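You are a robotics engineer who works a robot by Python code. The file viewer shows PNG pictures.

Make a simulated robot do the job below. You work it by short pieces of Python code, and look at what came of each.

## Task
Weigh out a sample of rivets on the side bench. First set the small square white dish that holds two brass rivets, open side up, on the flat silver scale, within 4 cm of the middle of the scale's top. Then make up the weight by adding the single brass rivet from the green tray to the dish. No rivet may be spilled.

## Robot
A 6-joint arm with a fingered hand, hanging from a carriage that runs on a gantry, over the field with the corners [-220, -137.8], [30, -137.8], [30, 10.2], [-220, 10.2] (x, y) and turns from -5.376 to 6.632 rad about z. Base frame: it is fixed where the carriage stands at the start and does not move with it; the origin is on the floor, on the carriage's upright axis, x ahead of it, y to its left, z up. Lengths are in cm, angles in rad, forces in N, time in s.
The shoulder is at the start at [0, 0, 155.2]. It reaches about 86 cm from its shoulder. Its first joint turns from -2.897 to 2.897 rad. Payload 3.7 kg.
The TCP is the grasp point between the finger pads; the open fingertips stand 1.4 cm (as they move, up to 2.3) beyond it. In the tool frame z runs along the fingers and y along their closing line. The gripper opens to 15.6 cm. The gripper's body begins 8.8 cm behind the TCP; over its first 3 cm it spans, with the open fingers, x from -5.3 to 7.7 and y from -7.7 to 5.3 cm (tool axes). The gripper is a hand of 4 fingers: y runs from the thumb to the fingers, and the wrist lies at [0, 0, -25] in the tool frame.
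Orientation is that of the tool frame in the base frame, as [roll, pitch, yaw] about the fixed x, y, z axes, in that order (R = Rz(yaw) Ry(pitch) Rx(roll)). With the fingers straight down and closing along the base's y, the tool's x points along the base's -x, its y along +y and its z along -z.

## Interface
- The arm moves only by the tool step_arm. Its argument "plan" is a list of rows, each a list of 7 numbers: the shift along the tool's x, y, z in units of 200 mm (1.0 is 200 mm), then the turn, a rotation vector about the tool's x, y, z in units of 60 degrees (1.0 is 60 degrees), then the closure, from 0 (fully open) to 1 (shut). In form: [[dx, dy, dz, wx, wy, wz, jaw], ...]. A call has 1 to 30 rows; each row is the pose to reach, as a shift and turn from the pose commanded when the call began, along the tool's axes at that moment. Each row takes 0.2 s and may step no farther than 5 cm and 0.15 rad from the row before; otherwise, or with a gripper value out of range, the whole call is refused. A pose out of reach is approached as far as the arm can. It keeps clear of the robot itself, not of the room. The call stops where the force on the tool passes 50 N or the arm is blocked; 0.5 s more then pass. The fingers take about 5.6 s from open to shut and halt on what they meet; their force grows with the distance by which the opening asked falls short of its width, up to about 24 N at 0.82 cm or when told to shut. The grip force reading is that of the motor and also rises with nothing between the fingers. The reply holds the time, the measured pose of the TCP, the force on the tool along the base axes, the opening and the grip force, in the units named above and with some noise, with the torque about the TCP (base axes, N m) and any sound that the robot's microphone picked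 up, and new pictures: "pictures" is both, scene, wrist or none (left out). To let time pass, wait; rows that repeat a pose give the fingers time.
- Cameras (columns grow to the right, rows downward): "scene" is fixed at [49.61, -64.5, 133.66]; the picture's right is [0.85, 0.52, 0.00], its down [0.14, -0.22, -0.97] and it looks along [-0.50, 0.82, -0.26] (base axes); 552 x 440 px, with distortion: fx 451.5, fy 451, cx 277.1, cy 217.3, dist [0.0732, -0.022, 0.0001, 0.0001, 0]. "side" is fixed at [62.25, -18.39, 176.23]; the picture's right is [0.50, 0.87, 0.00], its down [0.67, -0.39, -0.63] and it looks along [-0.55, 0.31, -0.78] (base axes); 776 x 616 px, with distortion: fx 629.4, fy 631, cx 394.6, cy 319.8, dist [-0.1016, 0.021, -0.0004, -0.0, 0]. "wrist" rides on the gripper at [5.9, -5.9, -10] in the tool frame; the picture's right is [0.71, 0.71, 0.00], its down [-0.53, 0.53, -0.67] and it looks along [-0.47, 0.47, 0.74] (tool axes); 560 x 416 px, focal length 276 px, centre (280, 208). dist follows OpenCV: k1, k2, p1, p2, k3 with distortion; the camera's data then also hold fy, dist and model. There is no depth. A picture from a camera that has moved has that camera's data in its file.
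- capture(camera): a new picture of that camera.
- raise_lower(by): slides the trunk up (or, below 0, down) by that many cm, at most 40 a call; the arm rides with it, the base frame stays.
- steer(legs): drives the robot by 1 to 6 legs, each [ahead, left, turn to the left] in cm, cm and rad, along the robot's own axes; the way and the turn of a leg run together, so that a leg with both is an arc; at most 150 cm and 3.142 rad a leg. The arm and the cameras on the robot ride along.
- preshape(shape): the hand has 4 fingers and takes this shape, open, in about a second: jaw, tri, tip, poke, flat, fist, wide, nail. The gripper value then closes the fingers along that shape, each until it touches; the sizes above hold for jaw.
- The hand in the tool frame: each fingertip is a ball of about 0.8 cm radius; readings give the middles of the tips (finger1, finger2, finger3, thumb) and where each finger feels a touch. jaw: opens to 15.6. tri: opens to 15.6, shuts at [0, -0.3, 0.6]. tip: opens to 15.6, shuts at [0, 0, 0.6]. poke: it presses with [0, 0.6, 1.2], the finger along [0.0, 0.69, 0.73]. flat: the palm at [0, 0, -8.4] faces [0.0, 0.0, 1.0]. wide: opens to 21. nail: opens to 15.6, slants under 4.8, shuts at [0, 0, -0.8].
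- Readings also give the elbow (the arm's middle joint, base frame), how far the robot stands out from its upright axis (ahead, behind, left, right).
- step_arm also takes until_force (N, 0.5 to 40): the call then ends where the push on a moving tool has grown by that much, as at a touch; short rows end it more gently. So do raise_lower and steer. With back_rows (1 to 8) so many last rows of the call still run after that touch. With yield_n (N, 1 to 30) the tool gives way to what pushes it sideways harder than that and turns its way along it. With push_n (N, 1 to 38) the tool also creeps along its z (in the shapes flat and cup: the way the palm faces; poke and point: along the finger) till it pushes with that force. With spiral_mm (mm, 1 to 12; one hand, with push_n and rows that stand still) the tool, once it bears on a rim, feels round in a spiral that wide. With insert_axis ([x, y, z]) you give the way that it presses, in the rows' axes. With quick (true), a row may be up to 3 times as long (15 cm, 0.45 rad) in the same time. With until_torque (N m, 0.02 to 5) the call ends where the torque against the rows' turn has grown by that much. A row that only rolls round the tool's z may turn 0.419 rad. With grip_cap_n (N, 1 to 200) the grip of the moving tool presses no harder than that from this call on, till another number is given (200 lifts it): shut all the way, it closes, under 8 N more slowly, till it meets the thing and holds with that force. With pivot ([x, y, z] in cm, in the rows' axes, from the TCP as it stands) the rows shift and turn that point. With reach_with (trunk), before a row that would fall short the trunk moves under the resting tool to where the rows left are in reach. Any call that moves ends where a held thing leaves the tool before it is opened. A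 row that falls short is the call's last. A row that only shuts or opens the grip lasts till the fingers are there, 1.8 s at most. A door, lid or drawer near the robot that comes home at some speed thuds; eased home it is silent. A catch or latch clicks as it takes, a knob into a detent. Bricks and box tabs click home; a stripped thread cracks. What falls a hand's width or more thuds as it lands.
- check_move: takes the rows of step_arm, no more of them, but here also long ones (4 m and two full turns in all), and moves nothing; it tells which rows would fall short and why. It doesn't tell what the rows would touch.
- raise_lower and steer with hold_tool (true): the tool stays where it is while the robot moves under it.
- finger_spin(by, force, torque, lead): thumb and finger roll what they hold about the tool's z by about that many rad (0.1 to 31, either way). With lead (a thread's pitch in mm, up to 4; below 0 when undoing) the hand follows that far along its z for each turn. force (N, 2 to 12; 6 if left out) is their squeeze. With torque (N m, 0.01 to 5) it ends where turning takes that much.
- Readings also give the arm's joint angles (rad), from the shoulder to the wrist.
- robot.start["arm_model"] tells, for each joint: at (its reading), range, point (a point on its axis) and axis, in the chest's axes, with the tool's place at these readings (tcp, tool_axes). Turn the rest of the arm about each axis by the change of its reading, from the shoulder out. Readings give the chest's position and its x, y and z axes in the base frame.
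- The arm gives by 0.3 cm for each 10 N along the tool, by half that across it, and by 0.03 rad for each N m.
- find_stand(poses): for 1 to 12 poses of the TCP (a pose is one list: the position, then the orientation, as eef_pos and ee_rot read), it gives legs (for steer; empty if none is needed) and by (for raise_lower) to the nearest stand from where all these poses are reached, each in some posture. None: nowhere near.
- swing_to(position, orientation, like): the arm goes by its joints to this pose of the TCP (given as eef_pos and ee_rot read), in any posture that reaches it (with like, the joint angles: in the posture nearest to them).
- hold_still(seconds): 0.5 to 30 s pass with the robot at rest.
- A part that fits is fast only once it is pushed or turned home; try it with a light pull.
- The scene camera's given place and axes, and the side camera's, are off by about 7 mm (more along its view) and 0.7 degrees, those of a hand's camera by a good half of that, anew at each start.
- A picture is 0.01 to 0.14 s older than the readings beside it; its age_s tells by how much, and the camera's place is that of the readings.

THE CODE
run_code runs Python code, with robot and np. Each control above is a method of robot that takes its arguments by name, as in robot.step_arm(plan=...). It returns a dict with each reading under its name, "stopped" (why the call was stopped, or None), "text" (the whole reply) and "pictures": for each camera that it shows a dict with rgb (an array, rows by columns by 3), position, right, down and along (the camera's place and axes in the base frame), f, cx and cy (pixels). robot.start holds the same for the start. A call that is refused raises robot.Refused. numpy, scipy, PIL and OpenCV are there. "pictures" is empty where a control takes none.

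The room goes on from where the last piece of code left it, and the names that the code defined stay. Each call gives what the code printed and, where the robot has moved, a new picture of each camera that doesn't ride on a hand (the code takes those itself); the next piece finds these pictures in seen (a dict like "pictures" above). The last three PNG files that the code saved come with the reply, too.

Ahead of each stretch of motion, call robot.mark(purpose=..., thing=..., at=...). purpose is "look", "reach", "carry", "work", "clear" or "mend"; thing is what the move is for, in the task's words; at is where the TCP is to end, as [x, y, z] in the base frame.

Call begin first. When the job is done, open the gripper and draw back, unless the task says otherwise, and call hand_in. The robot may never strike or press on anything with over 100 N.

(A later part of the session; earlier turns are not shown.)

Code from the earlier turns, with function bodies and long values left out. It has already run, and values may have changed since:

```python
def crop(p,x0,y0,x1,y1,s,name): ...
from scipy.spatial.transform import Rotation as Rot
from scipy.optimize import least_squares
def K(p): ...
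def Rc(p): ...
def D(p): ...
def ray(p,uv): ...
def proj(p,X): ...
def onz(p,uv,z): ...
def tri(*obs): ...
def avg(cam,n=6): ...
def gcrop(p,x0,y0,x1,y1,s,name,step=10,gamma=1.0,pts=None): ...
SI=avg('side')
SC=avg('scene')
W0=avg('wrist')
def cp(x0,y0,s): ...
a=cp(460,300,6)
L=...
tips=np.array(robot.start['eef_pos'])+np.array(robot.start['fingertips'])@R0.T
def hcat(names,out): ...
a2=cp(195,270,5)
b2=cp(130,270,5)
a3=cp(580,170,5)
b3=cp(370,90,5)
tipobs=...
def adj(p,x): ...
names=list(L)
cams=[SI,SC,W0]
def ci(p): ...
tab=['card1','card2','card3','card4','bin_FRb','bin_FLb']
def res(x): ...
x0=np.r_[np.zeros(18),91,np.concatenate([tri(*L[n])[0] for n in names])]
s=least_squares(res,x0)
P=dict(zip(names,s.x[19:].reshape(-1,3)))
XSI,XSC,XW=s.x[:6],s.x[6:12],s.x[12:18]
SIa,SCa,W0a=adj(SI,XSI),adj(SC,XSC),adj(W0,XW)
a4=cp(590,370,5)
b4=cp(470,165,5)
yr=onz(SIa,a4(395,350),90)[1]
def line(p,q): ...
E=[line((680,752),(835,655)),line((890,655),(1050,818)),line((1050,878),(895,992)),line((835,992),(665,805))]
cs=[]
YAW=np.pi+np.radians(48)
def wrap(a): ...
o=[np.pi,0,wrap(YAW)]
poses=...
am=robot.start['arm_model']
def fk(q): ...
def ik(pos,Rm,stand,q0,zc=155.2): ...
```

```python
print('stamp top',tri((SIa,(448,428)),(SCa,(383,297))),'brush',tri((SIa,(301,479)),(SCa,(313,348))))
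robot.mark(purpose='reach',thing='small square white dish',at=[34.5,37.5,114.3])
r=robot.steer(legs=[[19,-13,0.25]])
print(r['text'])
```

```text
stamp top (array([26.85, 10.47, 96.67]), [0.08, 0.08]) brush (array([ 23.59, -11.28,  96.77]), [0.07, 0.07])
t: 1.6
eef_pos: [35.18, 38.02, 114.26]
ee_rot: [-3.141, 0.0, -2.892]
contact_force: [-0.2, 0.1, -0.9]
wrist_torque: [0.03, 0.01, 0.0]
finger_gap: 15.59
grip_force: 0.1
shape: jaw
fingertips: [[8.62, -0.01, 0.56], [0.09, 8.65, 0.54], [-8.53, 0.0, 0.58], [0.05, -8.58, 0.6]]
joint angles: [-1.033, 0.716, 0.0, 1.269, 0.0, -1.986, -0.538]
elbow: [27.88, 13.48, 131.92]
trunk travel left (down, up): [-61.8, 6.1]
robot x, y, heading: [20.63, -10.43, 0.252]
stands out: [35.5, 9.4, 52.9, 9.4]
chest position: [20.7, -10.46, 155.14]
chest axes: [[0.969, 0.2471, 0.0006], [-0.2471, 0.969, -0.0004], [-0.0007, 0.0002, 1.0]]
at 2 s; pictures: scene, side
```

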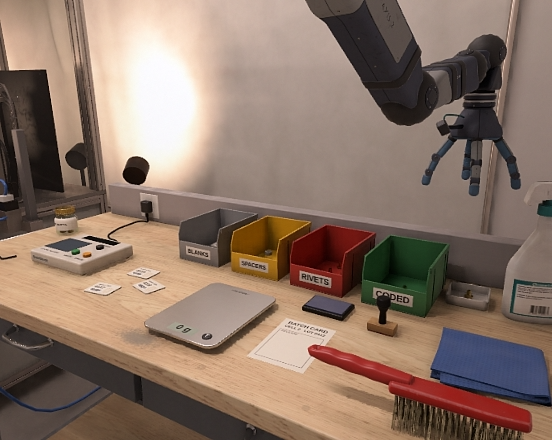

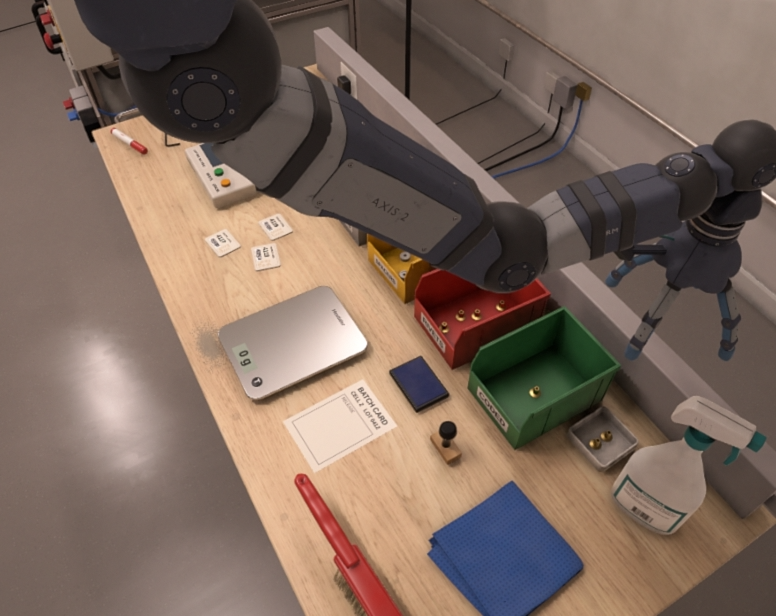

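```python
from scipy.interpolate import CubicSpline, BSpline
W1=avg('wrist',4); gcrop(W1,0,0,560,416,2,'a.png',step=50,gamma=.8)
last=r; CMD={'p':np.array(r['eef_pos']),'R':Rot.from_euler('xyz',r['ee_rot']),'j':0.0}
def Rdown(deg): return Rot.from_euler('xyz',[np.pi,0,np.pi+np.radians(deg)])
def bez(ctrl,n=400):
    from math import comb
    c=np.array(ctrl,float);m=len(c)-1;t=np.linspace(0,1,n)[:,None]
    return sum(comb(m,i)*t**i*(1-t)**(m-i)*c[i] for i in range(m+1))
def mkplan(ctrl,n,R1=None,jaw=None,jrows=None,ease=True):
    pts=bez([CMD['p']]+list(ctrl)); s=np.r_[0,np.cumsum(np.linalg.norm(np.diff(pts,axis=0),axis=1))]+np.arange(len(pts))*1e-9
    R1=CMD['R'] if R1 is None else R1; jaw=CMD['j'] if jaw is None else jaw
    rv=(CMD['R'].inv()*R1).as_rotvec(); rows=[];way=[]
    j0,j1=jrows or (0,n)
    for k in range(1,n+1):
        u=k/n; e=u*u*(3-2*u) if ease else u
        p=np.array([np.interp(e*s[-1],s,pts[:,i]) for i in range(3)])
        j=CMD['j']+(jaw-CMD['j'])*np.clip((k-j0)/(j1-j0),0,1)
        rows.append([*map(float,CMD['R'].inv().apply(p-CMD['p'])/20),*map(float,rv*e/(np.pi/3)),float(j)]);way.append(p)
    return dict(rows=rows,way=np.array(way),p=pts[-1],R=R1,j=jaw)
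def run(pl,**kw):
    global last
    last=robot.step_arm(plan=pl['rows'],**kw); print(last['text'])
    if last['stopped']: CMD.update(p=np.array(last['eef_pos']),R=Rot.from_euler('xyz',last['ee_rot']),j=pl['j'])
    else: CMD.update(p=pl['p'],R=pl['R'],j=pl['j'])
    return last
pl=mkplan([[36,31,109],[38.25,27.8,104],[38.25,27.8,98]],25,Rdown(48),0.83,(0,24))
print(pl['way'].round(1)[::3]); print(robot.check_move(plan=pl['rows'])['text'])
```

```text
[[ 35.2  37.9 114.2]
 [ 35.3  36.9 113.4]
 [ 35.6  35.  111.8]
 [ 36.2  32.7 109.6]
 [ 36.9  30.6 106.8]
 [ 37.6  28.9 103.8]
 [ 38.1  28.1 100.9]
 [ 38.2  27.8  98.8]
 [ 38.2  27.8  98. ]]
every row is in reach
fingertips at the last pose, as now bent (base frame): [[32.4, 21.6, 97.4], [31.8, 33.7, 97.5], [43.9, 34.3, 97.5], [44.5, 22.2, 97.4]]
at 2 s; pictures: scene, side, a.png
```

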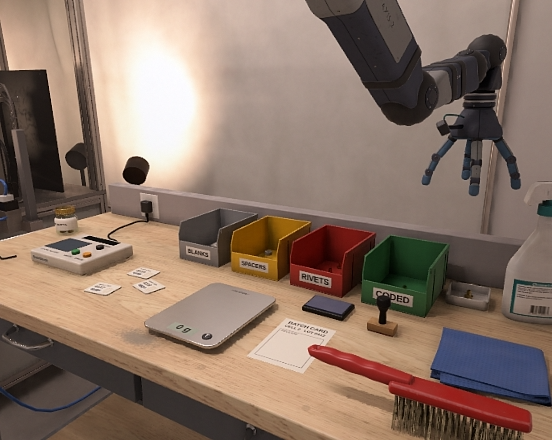

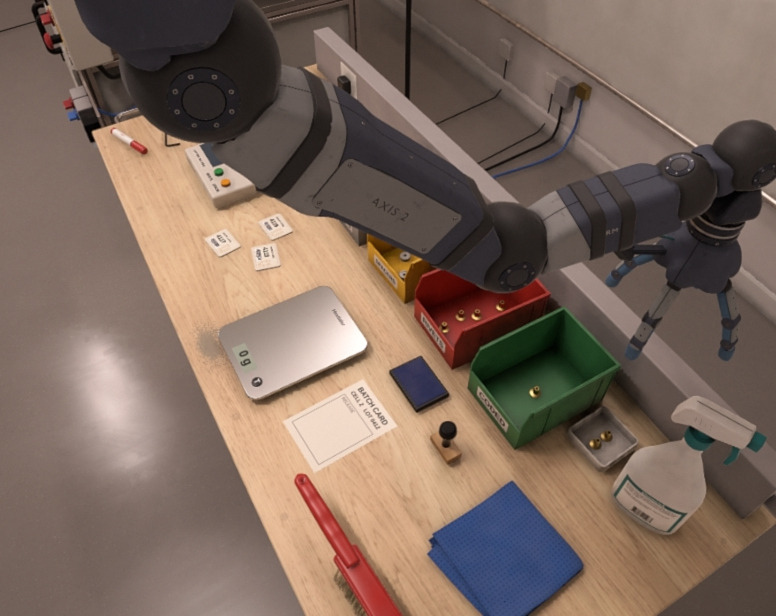

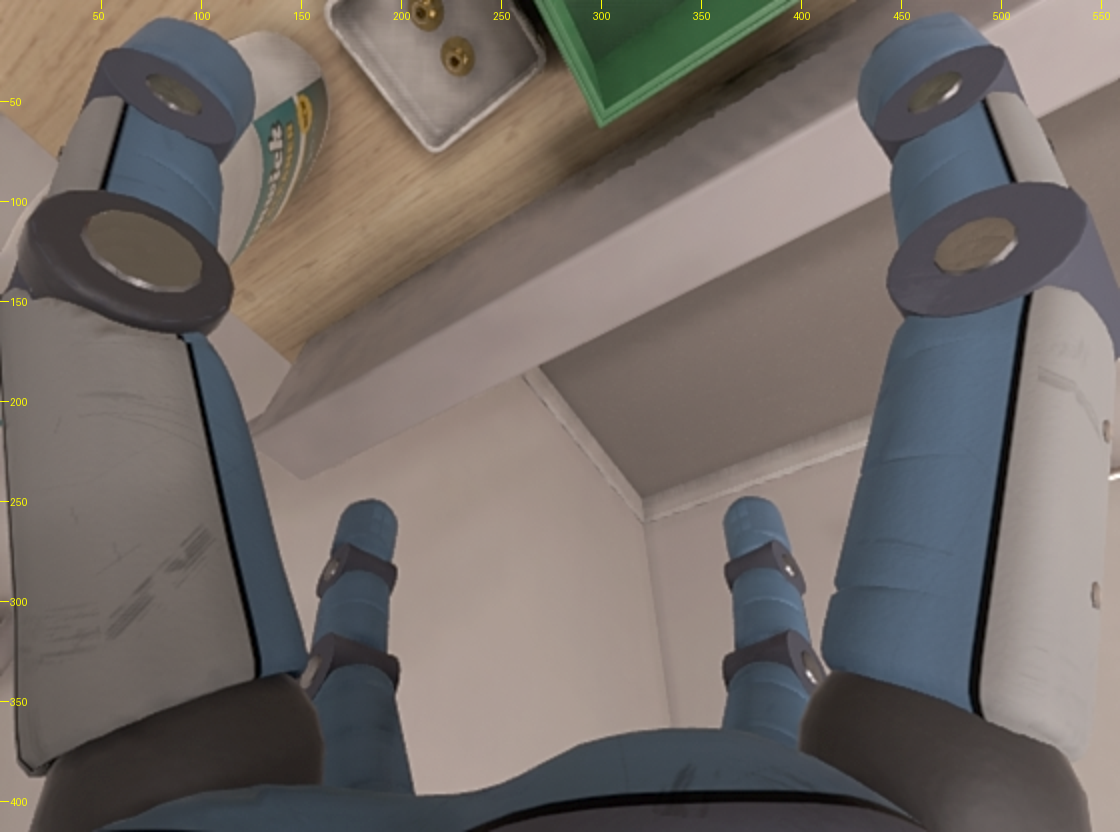

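```python
pl=mkplan([[36.5,31,110],[38.25,27.8,105],[38.25,27.8,99]],25,Rdown(48),0.82,(0,23))
robot.mark(purpose='reach',thing='small square white dish',at=[38.25,27.8,92.0])
run(pl)
W2=avg('wrist',4); gcrop(W2,0,0,560,416,2,'a.png',step=50,gamma=.8)
```

```text
t: 6.9
eef_pos: [38.22, 27.89, 98.91]
ee_rot: [3.136, -0.002, -2.306]
contact_force: [0.6, -0.4, -0.5]
wrist_torque: [0.0, 0.0, -0.01]
finger_gap: 2.76
grip_force: 0.1
shape: jaw
fingertips: [[2.13, -0.02, 0.54], [0.0, 2.14, 0.63], [-2.12, -0.01, 0.61], [0.01, -2.11, 0.58]]
joint angles: [-0.901, 0.367, 0.0, 1.312, 0.059, -1.679, -1.316]
elbow: [27.03, 3.6, 124.77]
joints allow a turn about the tool's z of: [4.363, -1.745]
trunk travel left (down, up): [-61.8, 6.1]
robot x, y, heading: [20.62, -10.43, 0.252]
stands out: [32.3, 9.4, 38.7, 9.4]
chest position: [20.62, -10.43, 155.16]
chest axes: [[0.969, 0.247, 0.0], [-0.247, 0.969, 0.0], [0.0, 0.0, 1.0]]
at 7 s; pictures: scene, side, a.png
```

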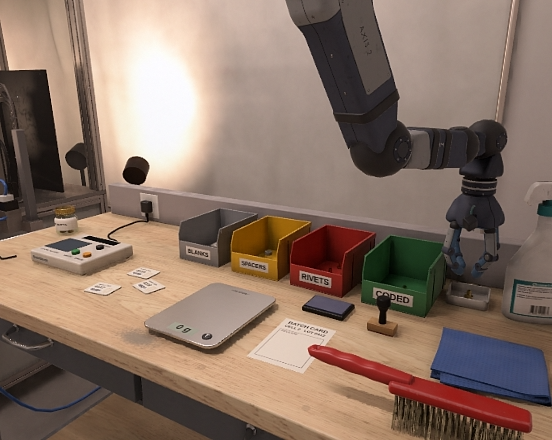

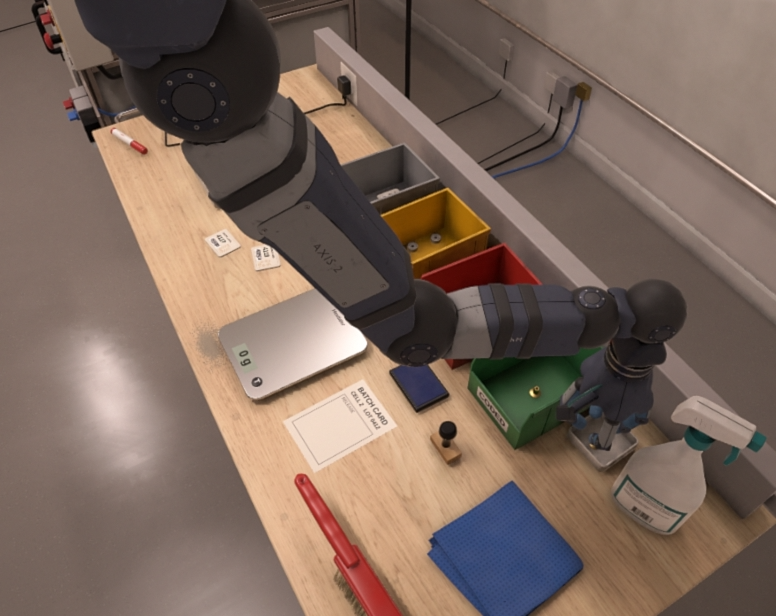

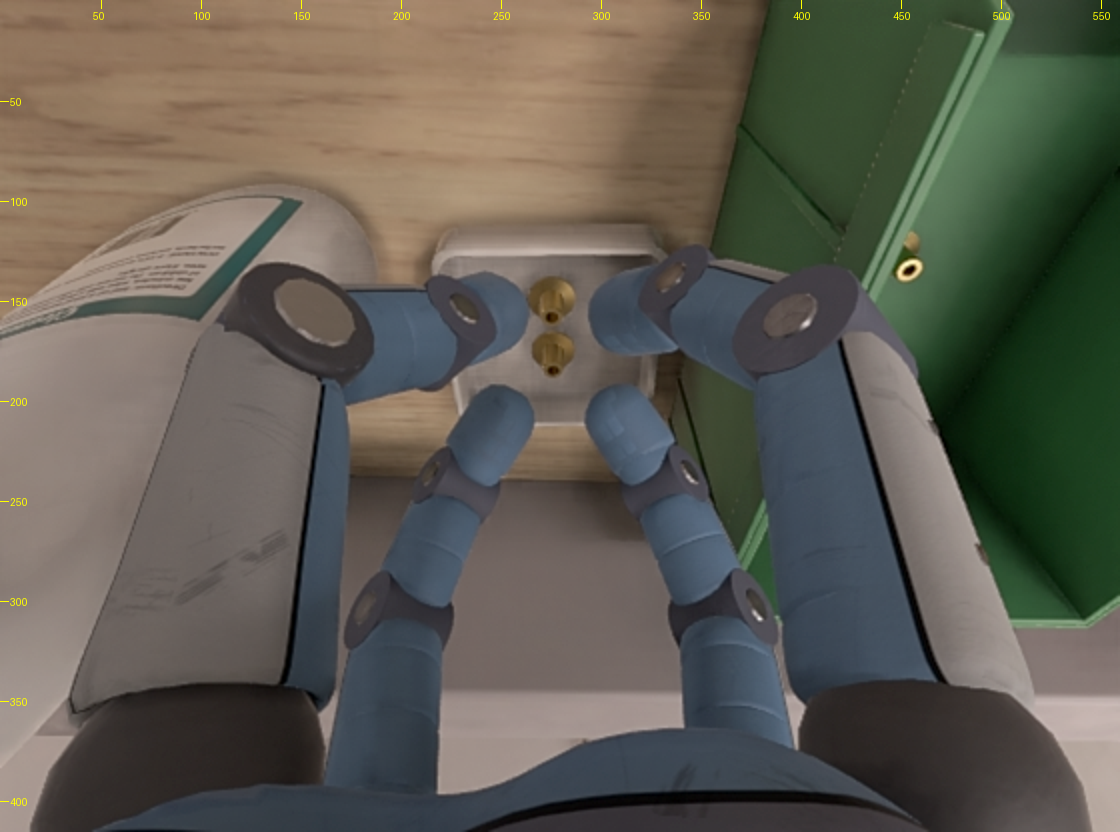

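```python
def tipsw(r): return np.array(r['eef_pos'])+Rot.from_euler('xyz',r['ee_rot']).apply(np.array(r['fingertips']))
r2=last
pts=list(proj(W2,tipsw(last)))+list(proj(W2,[[34.26,27.6,92.2],[42.3,28,92.2],[34.03,35.59,92.2],[41.79,36.03,92.2],P['d_riv2']]))
gcrop(W2,200,100,350,240,7,'a.png',gamma=.8,pts=pts)
gcrop(W1,150,0,330,90,6,'b1.png',gamma=.8,pts=proj(W1,[P['d_riv2'],P['bin_BR'],P['d_BR']]))
gcrop(W2,430,105,480,160,8,'b2.png',gamma=.8,pts=proj(W2,[P['riv_top']]))
hcat(['b1.png','b2.png'],'b.png')
S=avg('scene',4); gcrop(adj(S,XSC),425,170,535,320,7,'c.png',gamma=.7,pts=proj(adj(S,XSC),tipsw(last)))
```

```text
at 7 s; pictures: a.png, b.png, c.png
```

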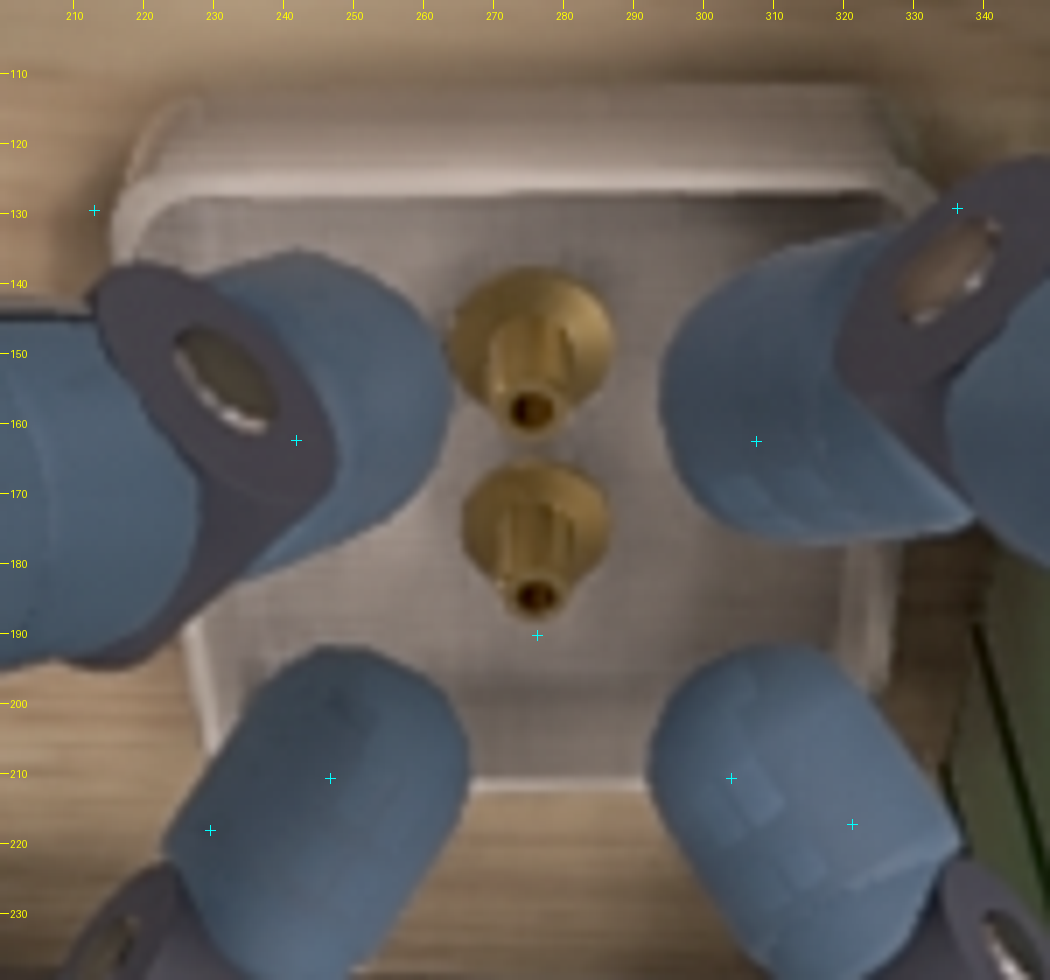

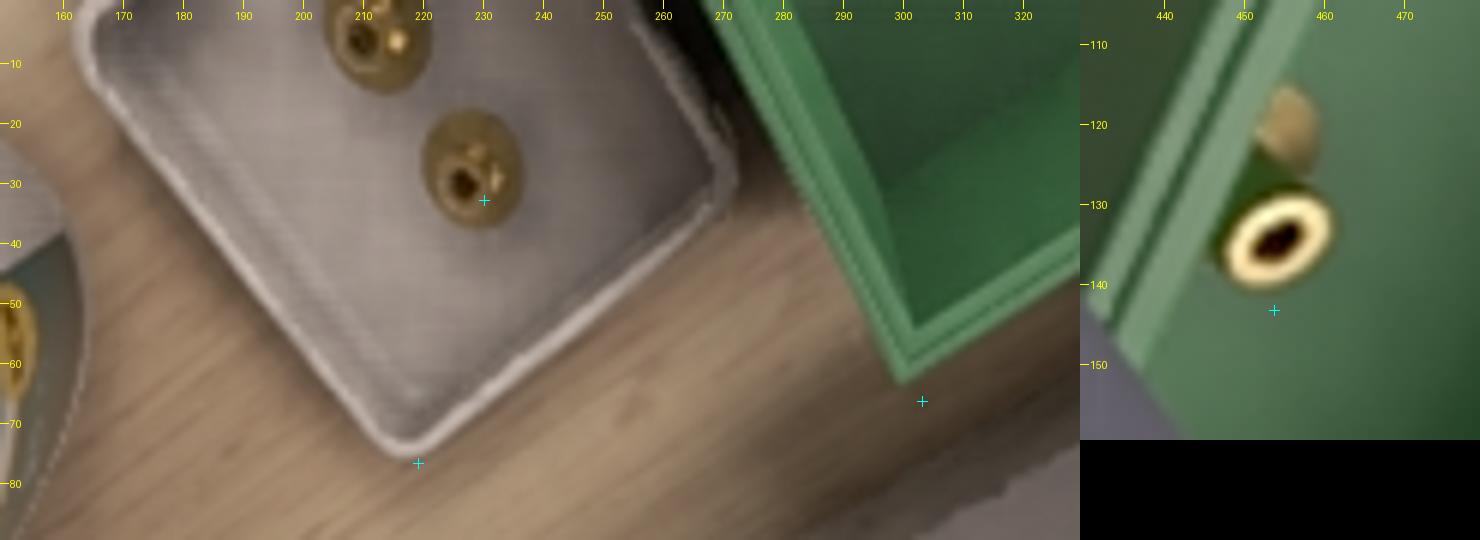

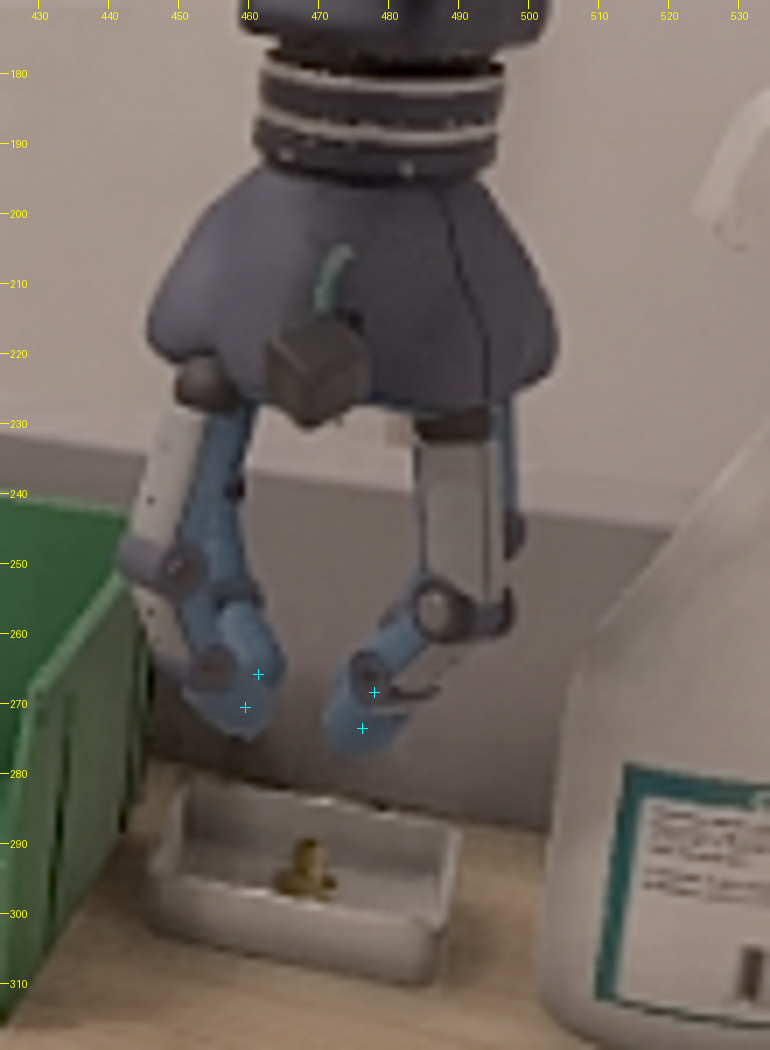

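```python
w2=cp(200,100,7);w1=cp(150,0,6);w2b=cp(430,105,8)
L['d_riv2']+= [(W1,w1(463,184)),(W2,w2(535,596))]
L['d_riv1']=[(SI,a(827,841)),(W1,w1(361,40)),(W2,w2(531,409))]
L['bin_BR']+=[(W1,w1(902,385))]
L['d_BR']+=[(W1,w1(405,450))]
L['riv_top']+=[(W2,w2b(1277-1080,241))]
L['lab_BL']=[(SI,a4(118,628)),(SC,b4(1130-930,739)),(W2,(303/2-.5,201/2-.5))]
L['lab_TL']=[(SI,a4(186,523)),(SC,b4(1151-930,571)),(W2,(199/2-.5,319/2-.5))]
T2=tipsw(r2); print(proj(W2,T2))
def near(p,T,uv): return T[np.argmin(np.linalg.norm(proj(p,T)-uv,axis=1))]
wt=[(near(W2,T2,uv),W2,uv,sg) for uv,sg in [((250.8,207.5),1.),((307.7,207.2),1.),((245,156),2),((312,159),2)]]
wt+=[(near(W0,tips,uv),W0,uv,1.5) for uv in [(184.5,262.5),(375,261.5)]]
def adjw(p,x):
    M=Rc(p).T; return adj(p,np.r_[M@x[:3],M@x[3:6]])
names=list(L)
def camof(p,x): return adj(p,x[:6]) if p is SI else adj(p,x[6:12]) if p is SC else adjw(p,x[12:18])
def res(x):
    zt=x[18]; Pp=x[19:].reshape(-1,3); r=[]; cache={}
    def C(p):
        if id(p) not in cache: cache[id(p)]=camof(p,x)
        return cache[id(p)]
    for i,s in enumerate([1,1,.55]):
        r+=list(x[6*i:6*i+3]/(.55*s))+list(x[6*i+3:6*i+6]/(.009*s))
    for n,X in zip(names,Pp):
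        for p,uv in L[n]: r+=list((proj(C(p),X)[0]-uv)/(.6 if (p is SI or p is SC) else .9))
        if n in tab: r.append((X[2]-zt)/.05)
    for X,ob in tipobs:
        for p,uv in ob: r+=list((proj(C(p),X)[0]-uv)/.7)
    for X,p,uv,sg in wt: r+=list((proj(C(p),X)[0]-uv)/sg)
    return np.array(r)
x0=np.r_[XSI,XSC,np.zeros(6),90,np.concatenate([P[n] if n in P else tri(*L[n])[0] for n in names])]
s=least_squares(res,x0); print(s.cost,len(s.fun)); print(s.x[:18].reshape(3,6).round(4), s.x[18])
P=dict(zip(names,s.x[19:].reshape(-1,3)))
for n in names: print(n,P[n].round(2))
XSI,XSC,XW=s.x[:6],s.x[6:12],s.x[12:18]
SIa,SCa,W2a,W1a=adj(SI,XSI),adj(SC,XSC),adjw(W2,XW),adjw(W1,XW)
zr=np.mean([P[k][2] for k in('d_BR','d_BL','d_FL','d_FR')]);print('rim',zr)
for nm,uv in [('inner',(230,197)),('inner',(850,191)),('outer',(230,172)),('outer',(850,168)),('back',(560,792)),('side',(112,240))]: print(nm,onz(W2a,w2(*uv),zr).round(2))
print('foot',onz(W2a,w2(540,88),s.x[18]).round(2))
```

```text
[[307.61987123 162.57679032]
 [304.00316096 210.6899135 ]
 [246.75562472 210.66048355]
 [241.9162412  162.49035148]]
24.4662093996471 162
[[ 3.470e-02 -3.686e-01  9.201e-01 -3.400e-03  1.100e-03 -6.000e-04]
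 [ 4.280e-02 -1.624e-01 -9.800e-02 -1.520e-02 -1.200e-03 -5.100e-03]
 [-2.145e-01  2.296e-01 -1.572e-01  1.200e-03  5.700e-03  5.300e-03]] 89.96120976045646
bin_BR [32.7  37.22 99.96]
bin_BL [19.15 37.33 99.89]
bin_FRb [32.35 19.43 89.97]
bin_FLb [19.3  19.35 89.96]
bin_FLt [ 19.26  20.62 100.09]
bin_FRt [32.36 20.54 99.97]
riv_top [25.93 28.01 91.88]
d_BR [41.63 35.52 92.13]
d_BL [34.31 35.   92.14]
d_FL [34.67 27.66 92.2 ]
d_FR [42.16 28.11 92.25]
d_riv2 [38.11 32.81 91.88]
card1 [ 9.15  5.31 89.96]
card2 [19.62  5.84 89.96]
card3 [20.41 -8.94 89.96]
card4 [ 9.96 -9.58 89.97]
tare [  2.19 -10.45  91.89]
zero [ -4.36 -10.24  91.73]
logo [-3.31  7.17 91.78]
d_riv1 [38.25 30.36 91.96]
lab_BL [46.26 26.63 91.59]
lab_TL [46.23 26.6  98.59]
rim 92.18248868997954
inner [41.15 27.98 92.18]
inner [35.32 27.66 92.18]
outer [41.14 27.73 92.18]
outer [35.35 27.44 92.18]
back [37.67 35.51 92.18]
side [42.3  28.47 92.18]
foot [38.23 27.74 89.96]
at 7 s; pictures: none, as the robot has not moved
```

```python
G=np.array([38.33,27.66,91.95])
robot.mark(purpose='reach',thing='small square white dish',at=G.tolist())
pl=mkplan([G],8)
r=run(pl,until_force=6)
if not r['stopped']:
    Wg=robot.capture(camera='wrist')['pictures']['wrist']; gcrop(Wg,130,80,430,340,3,'a.png',step=50,gamma=.8)
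```

```text
t: 10.4
eef_pos: [38.26, 27.88, 92.03]
ee_rot: [3.138, 0.0, -2.303]
contact_force: [0.3, -1.1, 0.5]
wrist_torque: [-0.01, 0.0, -0.01]
finger_gap: 2.8
grip_force: 0.0
shape: jaw
fingertips: [[2.23, -0.01, 0.57], [0.05, 2.22, 0.56], [-2.16, 0.01, 0.61], [0.03, -2.21, 0.65]]
joint angles: [-0.885, 0.407, 0.0, 0.981, -0.017, -1.388, -1.257]
elbow: [27.56, 4.72, 125.42]
joints allow a turn about the tool's z of: [4.189, -1.745]
trunk travel left (down, up): [-61.8, 6.1]
robot x, y, heading: [20.62, -10.43, 0.252]
stands out: [32.3, 9.4, 38.5, 9.4]
chest position: [20.62, -10.43, 155.16]
chest axes: [[0.969, 0.247, 0.0], [-0.247, 0.969, 0.0], [0.0, 0.0, 1.0]]
at 10 s; pictures: scene, side, a.png
```

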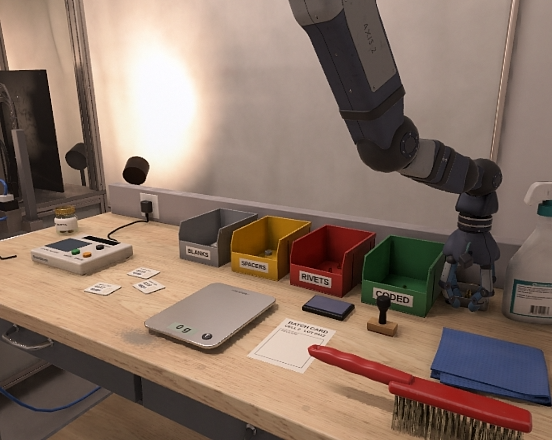

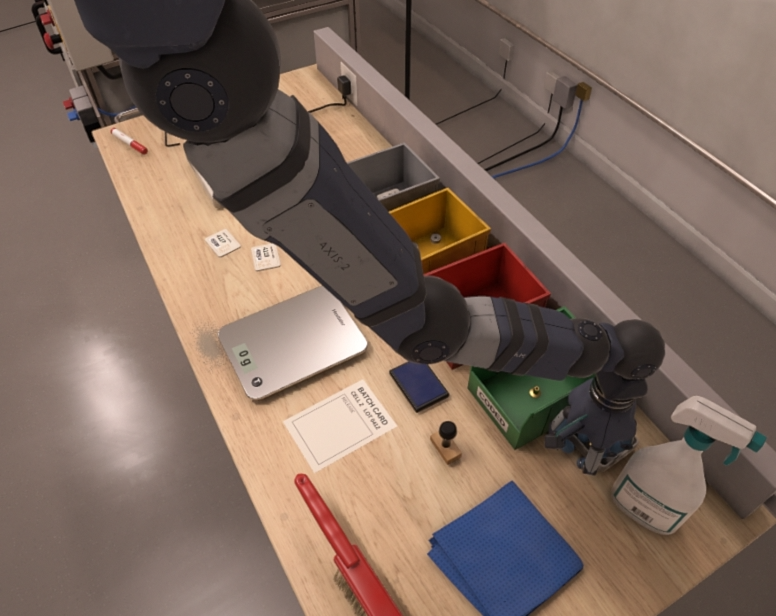

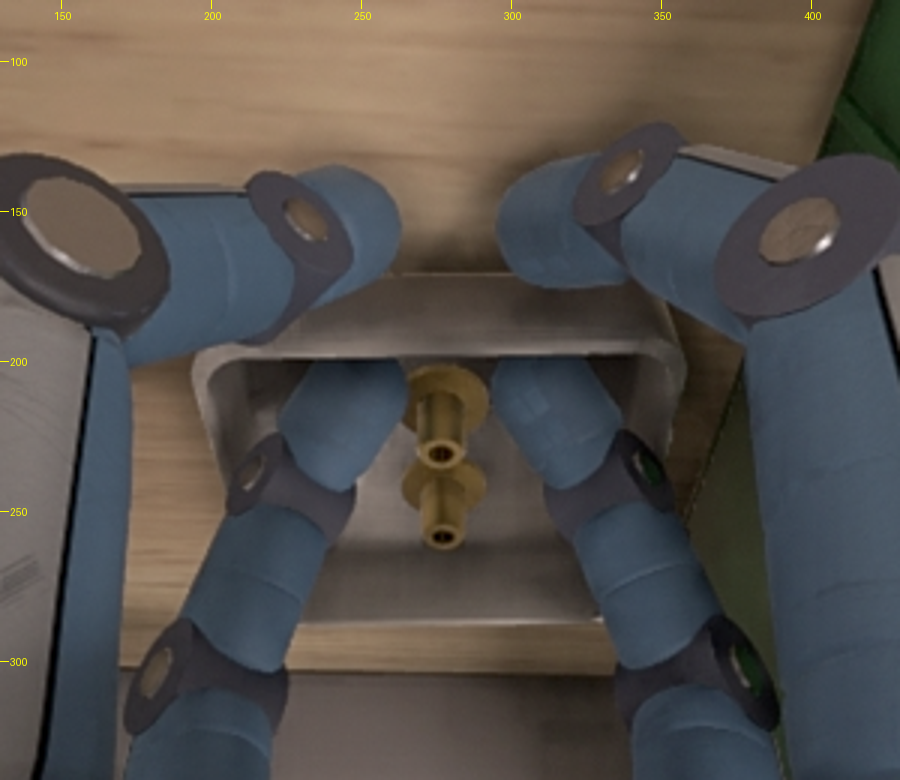

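```python
Wga=adjw(Wg,XW);wg=cp(130,80,3)
print(onz(Wga,wg(440,357),92.18).round(2),onz(Wga,wg(440,273),89.98).round(2),tri((Wga,wg(441,453)),(W2a,w2(531,409)),(W1a,w1(361,40))))
pl=mkplan([G+[0,-0.1,-0.05]],7,jaw=1.0,jrows=(0,5))
r=run(pl)
Wg2=robot.capture(camera='wrist')['pictures']['wrist']; gcrop(Wg2,130,80,430,340,3,'a.png',step=50,gamma=.8)
```

```text
[38.4  27.96 92.18] [38.4  27.87 89.98] (array([38.28, 30.35, 91.97]), [0.02, 0.07, 0.06])
t: 12.9
eef_pos: [38.31, 27.74, 91.9]
ee_rot: [3.139, 0.0, -2.303]
contact_force: [0.4, 0.0, -0.2]
wrist_torque: [0.01, 0.0, 0.03]
finger_gap: 1.48
grip_force: 23.7
shape: jaw
fingertips: [[0.91, -0.14, 0.27], [-0.13, 0.92, 0.29], [-0.83, 0.11, 0.32], [0.01, -0.97, 0.32]]
touch: [[0.49, 0.03, 0.47], [-0.06, 0.5, 0.3], [-0.53, 0.02, 0.3], [-0.05, -0.52, 0.29]]
joint angles: [-0.883, 0.403, 0.0, 0.983, -0.016, -1.388, -1.258]
elbow: [27.72, 4.59, 125.33]
joints allow a turn about the tool's z of: [4.189, -1.745]
trunk travel left (down, up): [-61.8, 6.1]
robot x, y, heading: [20.62, -10.43, 0.252]
stands out: [31.8, 9.4, 38.1, 9.4]
chest position: [20.62, -10.43, 155.16]
chest axes: [[0.969, 0.247, 0.0], [-0.247, 0.969, -0.0001], [0.0, 0.0001, 1.0]]
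at 13 s; pictures: scene, side, a.png
```

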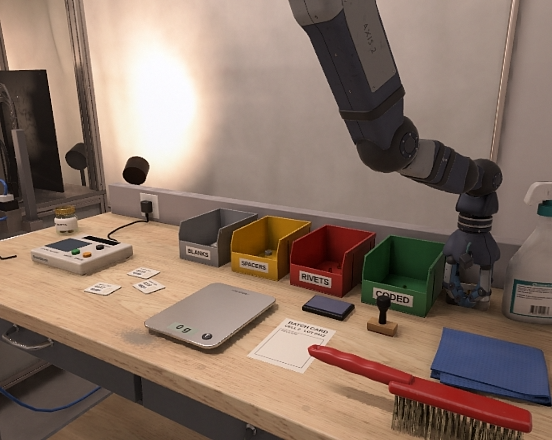

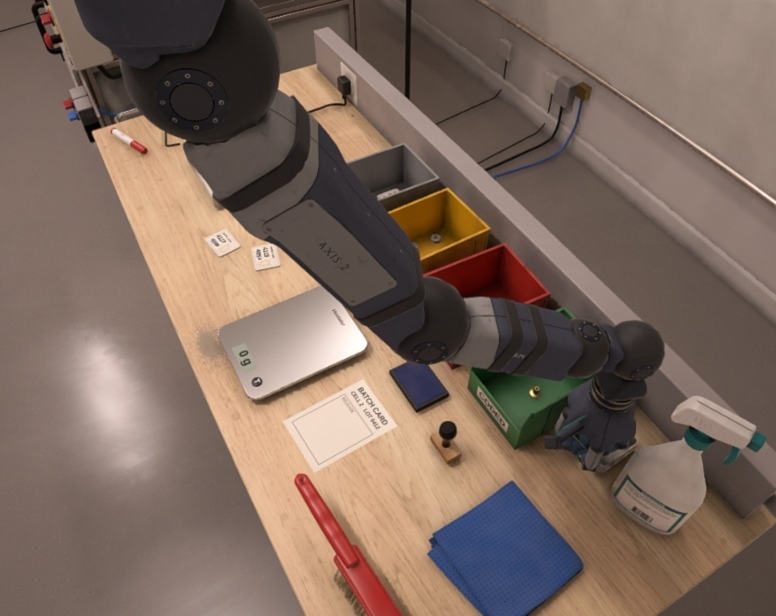

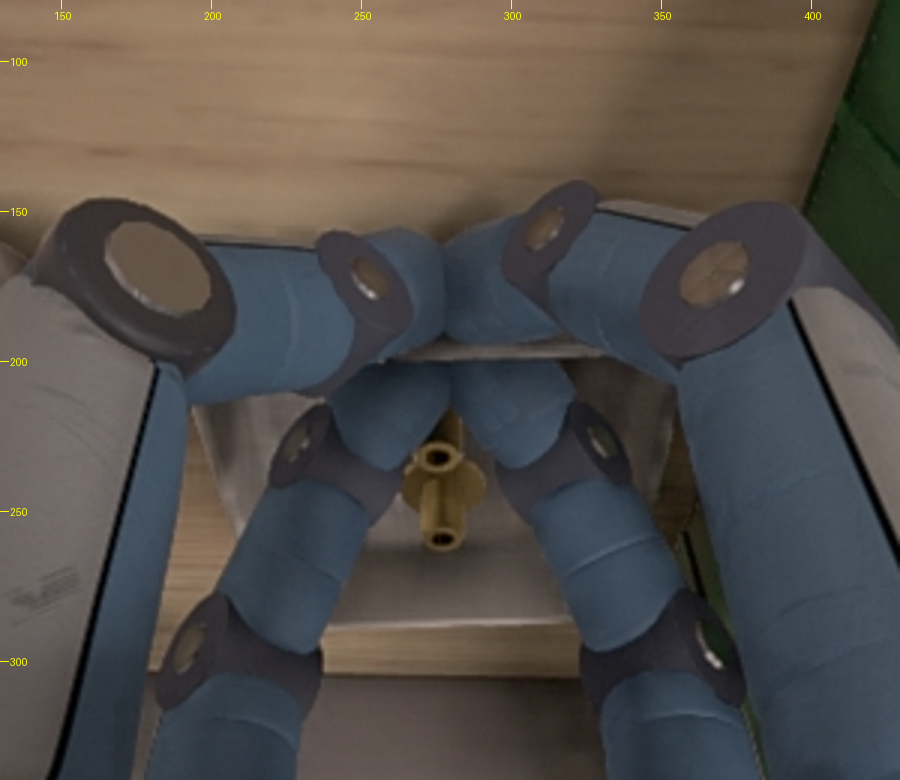

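```python
PLACE=np.array([-3.1,-5.3,93.75])
robot.mark(purpose='carry',thing='small square white dish',at=PLACE.tolist())
pl=mkplan([CMD['p']+[0,0,2],CMD['p']+[0,-0.3,3.5]],6)
r=run(pl)
W3=avg('wrist',2); gcrop(W3,130,80,430,340,3,'a.png',step=50,gamma=.8)
S=avg('scene',4); gcrop(adj(S,XSC),425,210,535,320,7,'c.png',gamma=.7)
```

```text
t: 14.4
eef_pos: [38.17, 27.5, 95.38]
ee_rot: [3.139, 0.0, -2.303]
contact_force: [0.5, 0.0, 0.1]
wrist_torque: [-0.02, 0.06, 0.02]
finger_gap: 1.49
grip_force: 24.3
shape: jaw
fingertips: [[0.91, -0.14, 0.27], [-0.13, 0.92, 0.29], [-0.83, 0.11, 0.32], [0.01, -0.97, 0.32]]
touch: [[0.48, 0.16, 0.51], [0.12, 0.57, 0.2], [-0.47, -0.14, 0.41], [-0.06, -0.47, 0.34]]
joint angles: [-0.871, 0.36, 0.0, 1.189, -0.084, -1.548, -1.204]
elbow: [27.3, 3.25, 124.63]
joints allow a turn about the tool's z of: [4.538, -1.92]
trunk travel left (down, up): [-61.8, 6.1]
robot x, y, heading: [20.62, -10.43, 0.252]
stands out: [31.7, 9.4, 37.7, 9.4]
chest position: [20.62, -10.44, 155.16]
chest axes: [[0.969, 0.247, 0.0], [-0.247, 0.969, -0.0001], [0.0, 0.0001, 1.0]]
at 14 s; pictures: scene, side, a.png, c.png
```

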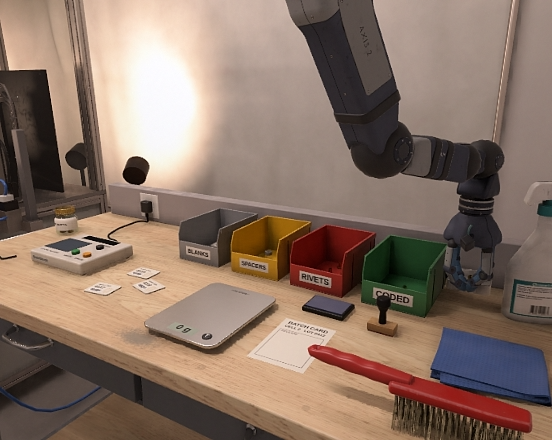

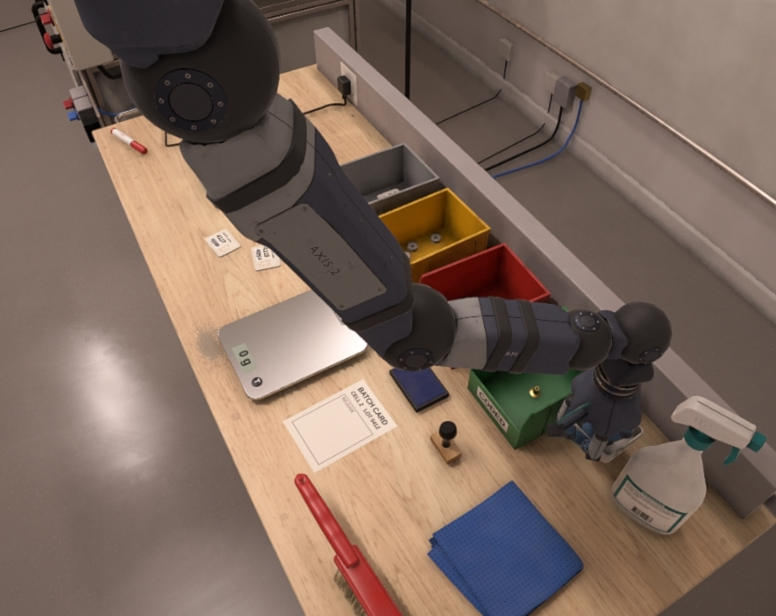

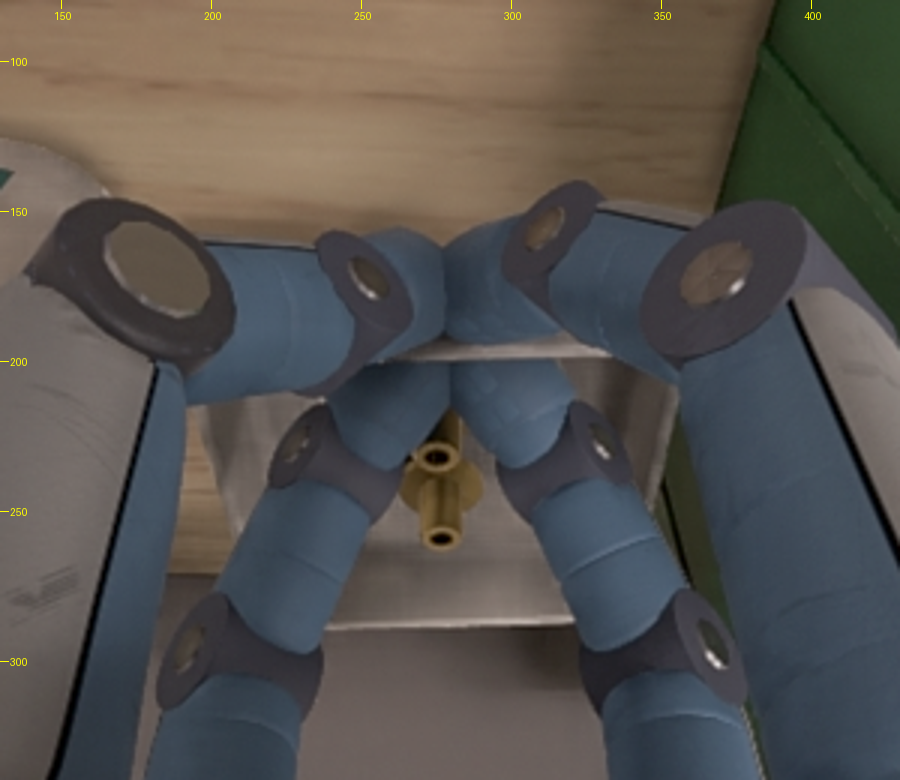

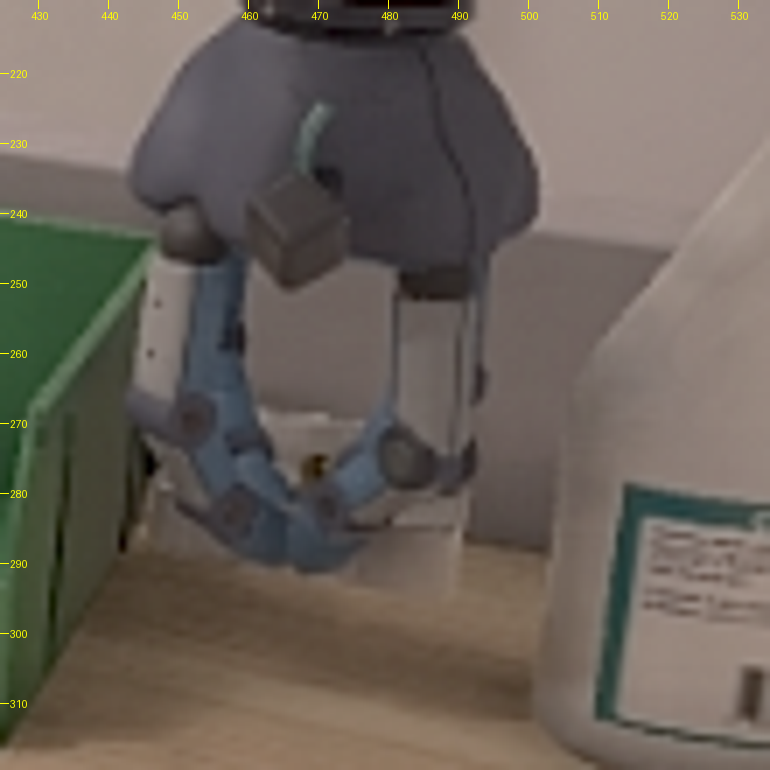

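```python
ctrl=[[38.6,24,107],[42,11,106],[16,12,104],[-3.1,-5.3,103],[-3.1,-5.3,95.3]]
pl=mkplan(ctrl,28,Rdown(45))
boxes={'bins':([-25,19.3,90],[32.8,37.5,100.1]),'stamp':([25.3,8.7,90],[28.4,11.9,98]),'bottle':([44.4,26,90],[56,36,117]),'brush':([21,-16,90],[60,-8,98])}
for nm,(lo,hi) in boxes.items():
    d=[np.linalg.norm(np.maximum(0,np.maximum(np.array(lo)-(p+[4.4,8.2,1]),(p+[-4.4,-2,-2])-np.array(hi)))) for p in pl['way']]
    print(nm,np.round(d,1)[:20])
print(pl['way'].round(1)[::2], np.linalg.norm(pl['way'][:,:2]-[20.6,-10.4],axis=1).min())
ck=robot.check_move(plan=pl['rows'])['text'];print(ck)
```

```text
bins [ 1.1  1.2  1.2  1.3  1.3  1.1  0.9  1.7  2.2  2.5  2.5  2.4  2.3  2.9
  4.   5.3  6.6  8.   9.5 10.8]
stamp [14.4 14.2 13.9 13.3 12.4 11.1  9.6  7.7  5.9  4.9  4.6  4.5  4.4  4.1
  4.5  6.4  8.7 11.2 13.6 15.9]
bottle [ 1.7  1.6  1.6  1.5  1.5  1.7  2.2  3.5  5.3  7.9 10.9 14.1 17.3 20.6
 23.9 27.2 30.4 33.4 36.4 39.1]
brush [33.2 33.  32.6 31.9 30.9 29.5 27.7 25.8 23.8 22.  20.3 18.7 17.1 15.5
 14.  12.5 11.6 11.5 12.1 13.2]
[[ 38.3  27.2  95.6]
 [ 38.4  26.6  97.3]
 [ 38.5  24.9 100. ]
 [ 37.8  21.6 102.8]
 [ 34.7  17.4 104.3]
 [ 29.9  13.8 104.6]
 [ 24.3  10.5 104.4]
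 [ 18.4   7.5 103.8]
 [ 12.7   4.5 103. ]
 [  7.4   1.6 102. ]
 [  2.9  -1.  100.7]
 [ -0.6  -3.3  99.1]
 [ -2.6  -4.9  97.1]
 [ -3.1  -5.3  95.5]] 16.886454834558272
would fall short: row 11 (row 11: joint 5 at its end (1 is at the shoulder); short by 3.2 cm and 0.0 rad; another posture of the arm reaches the last pose; with reach_with the robot looks for a place from which the rows are in reach)
fingertips at the last pose, as now bent (base frame): [[-3.7, -5.8, 95.0], [-3.7, -4.4, 95.0], [-2.6, -4.4, 95.0], [-2.5, -5.8, 95.0]]
at 14 s; pictures: scene, side
```

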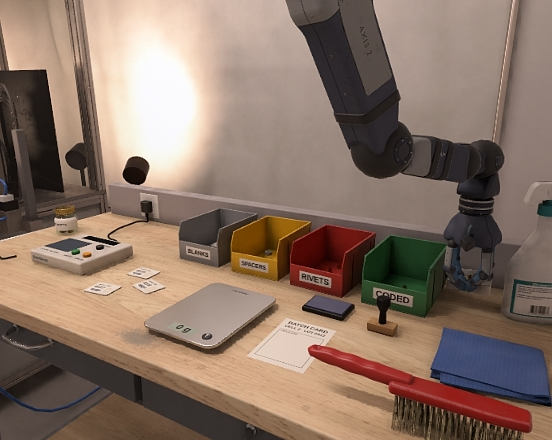

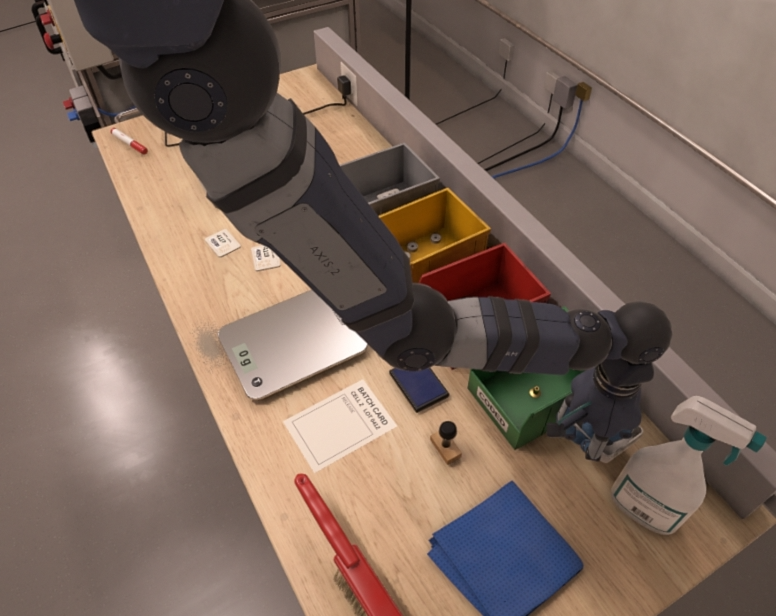

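```python
ST=(20.62,-10.43,0.2496)
def qs(pl):
    q=np.array(last['joint angles']);out=[]
    for p in pl['way']:
        q[4]=0;q,c,_=ik(p,pl['R'].as_matrix(),ST,q,155.16);out.append(q.copy())
    return np.array(out)
print(qs(pl)[:,5].round(2))
ctrl=[[38.8,21,101],[39,8,103.5],[41,3,102],[14,17,101],[-3.1,-5.3,101],[-3.1,-5.3,95.3]]
pl=mkplan(ctrl,28,Rdown(45))
for nm,(lo,hi) in boxes.items():
    d=[np.linalg.norm(np.maximum(0,np.maximum(np.array(lo)-(p+[4.4,8.2,1]),(p+[-4.4,-2,-2])-np.array(hi)))) for p in pl['way']]
    print(nm,np.round(d,1)[:20])
print(pl['way'].round(1)[::2], np.linalg.norm(pl['way'][:,:2]-[20.6,-10.4],axis=1).min())
print(qs(pl)[:,5].round(2))
ck=robot.check_move(plan=pl['rows'])['text'];print(ck)
```

```text
[-1.56 -1.59 -1.63 -1.69 -1.76 -1.83 -1.9  -1.96 -2.   -2.02 -2.03 -2.02
 -2.01 -1.99 -1.96 -1.94 -1.92 -1.9  -1.89 -1.87 -1.85 -1.83 -1.81 -1.78
 -1.74 -1.71 -1.68 -1.67]
bins [1.1 1.2 1.2 1.3 1.4 1.4 1.3 1.  0.1 0.  1.3 2.3 3.2 3.9 4.7 5.5 6.5 7.5
 8.7 9.9]
stamp [14.3 13.8 13.1 12.  10.7  9.1  7.5  5.9  4.7  3.1  1.8  1.7  1.6  1.4
  1.5  4.1  7.1 10.  12.8 15.3]
bottle [ 1.7  1.6  1.6  1.5  1.4  1.4  1.5  2.4  4.9  7.9 10.8 13.7 16.7 19.8
 23.  26.2 29.3 32.4 35.4 38.2]
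brush [33.1 32.6 31.7 30.5 28.9 27.  24.7 22.3 19.7 17.5 15.9 14.9 14.  13.3
 12.5 11.6 11.  11.2 11.9 13.1]
[[ 3.830e+01  2.710e+01  9.560e+01]
 [ 3.840e+01  2.570e+01  9.660e+01]
 [ 3.860e+01  2.290e+01  9.820e+01]
 [ 3.850e+01  1.870e+01  9.990e+01]
 [ 3.730e+01  1.370e+01  1.013e+02]
 [ 3.270e+01  9.800e+00  1.018e+02]
 [ 2.650e+01  7.900e+00  1.016e+02]
 [ 2.000e+01  6.400e+00  1.012e+02]
 [ 1.380e+01  4.600e+00  1.007e+02]
 [ 8.100e+00  2.400e+00  1.000e+02]
 [ 3.400e+00 -1.000e-01  9.920e+01]
 [-2.000e-01 -2.500e+00  9.820e+01]
 [-2.400e+00 -4.500e+00  9.690e+01]
 [-3.100e+00 -5.300e+00  9.550e+01]] 16.394772085126103
[-1.56 -1.58 -1.62 -1.67 -1.72 -1.77 -1.82 -1.86 -1.9  -1.92 -1.92 -1.9
 -1.88 -1.86 -1.84 -1.83 -1.82 -1.81 -1.81 -1.81 -1.8  -1.79 -1.77 -1.75
 -1.73 -1.7  -1.68 -1.67]
every row is in reach
fingertips at the last pose, as now bent (base frame): [[-3.7, -5.8, 95.0], [-3.7, -4.4, 95.0], [-2.6, -4.4, 95.0], [-2.5, -5.8, 95.0]]
at 14 s; pictures: scene, side
```

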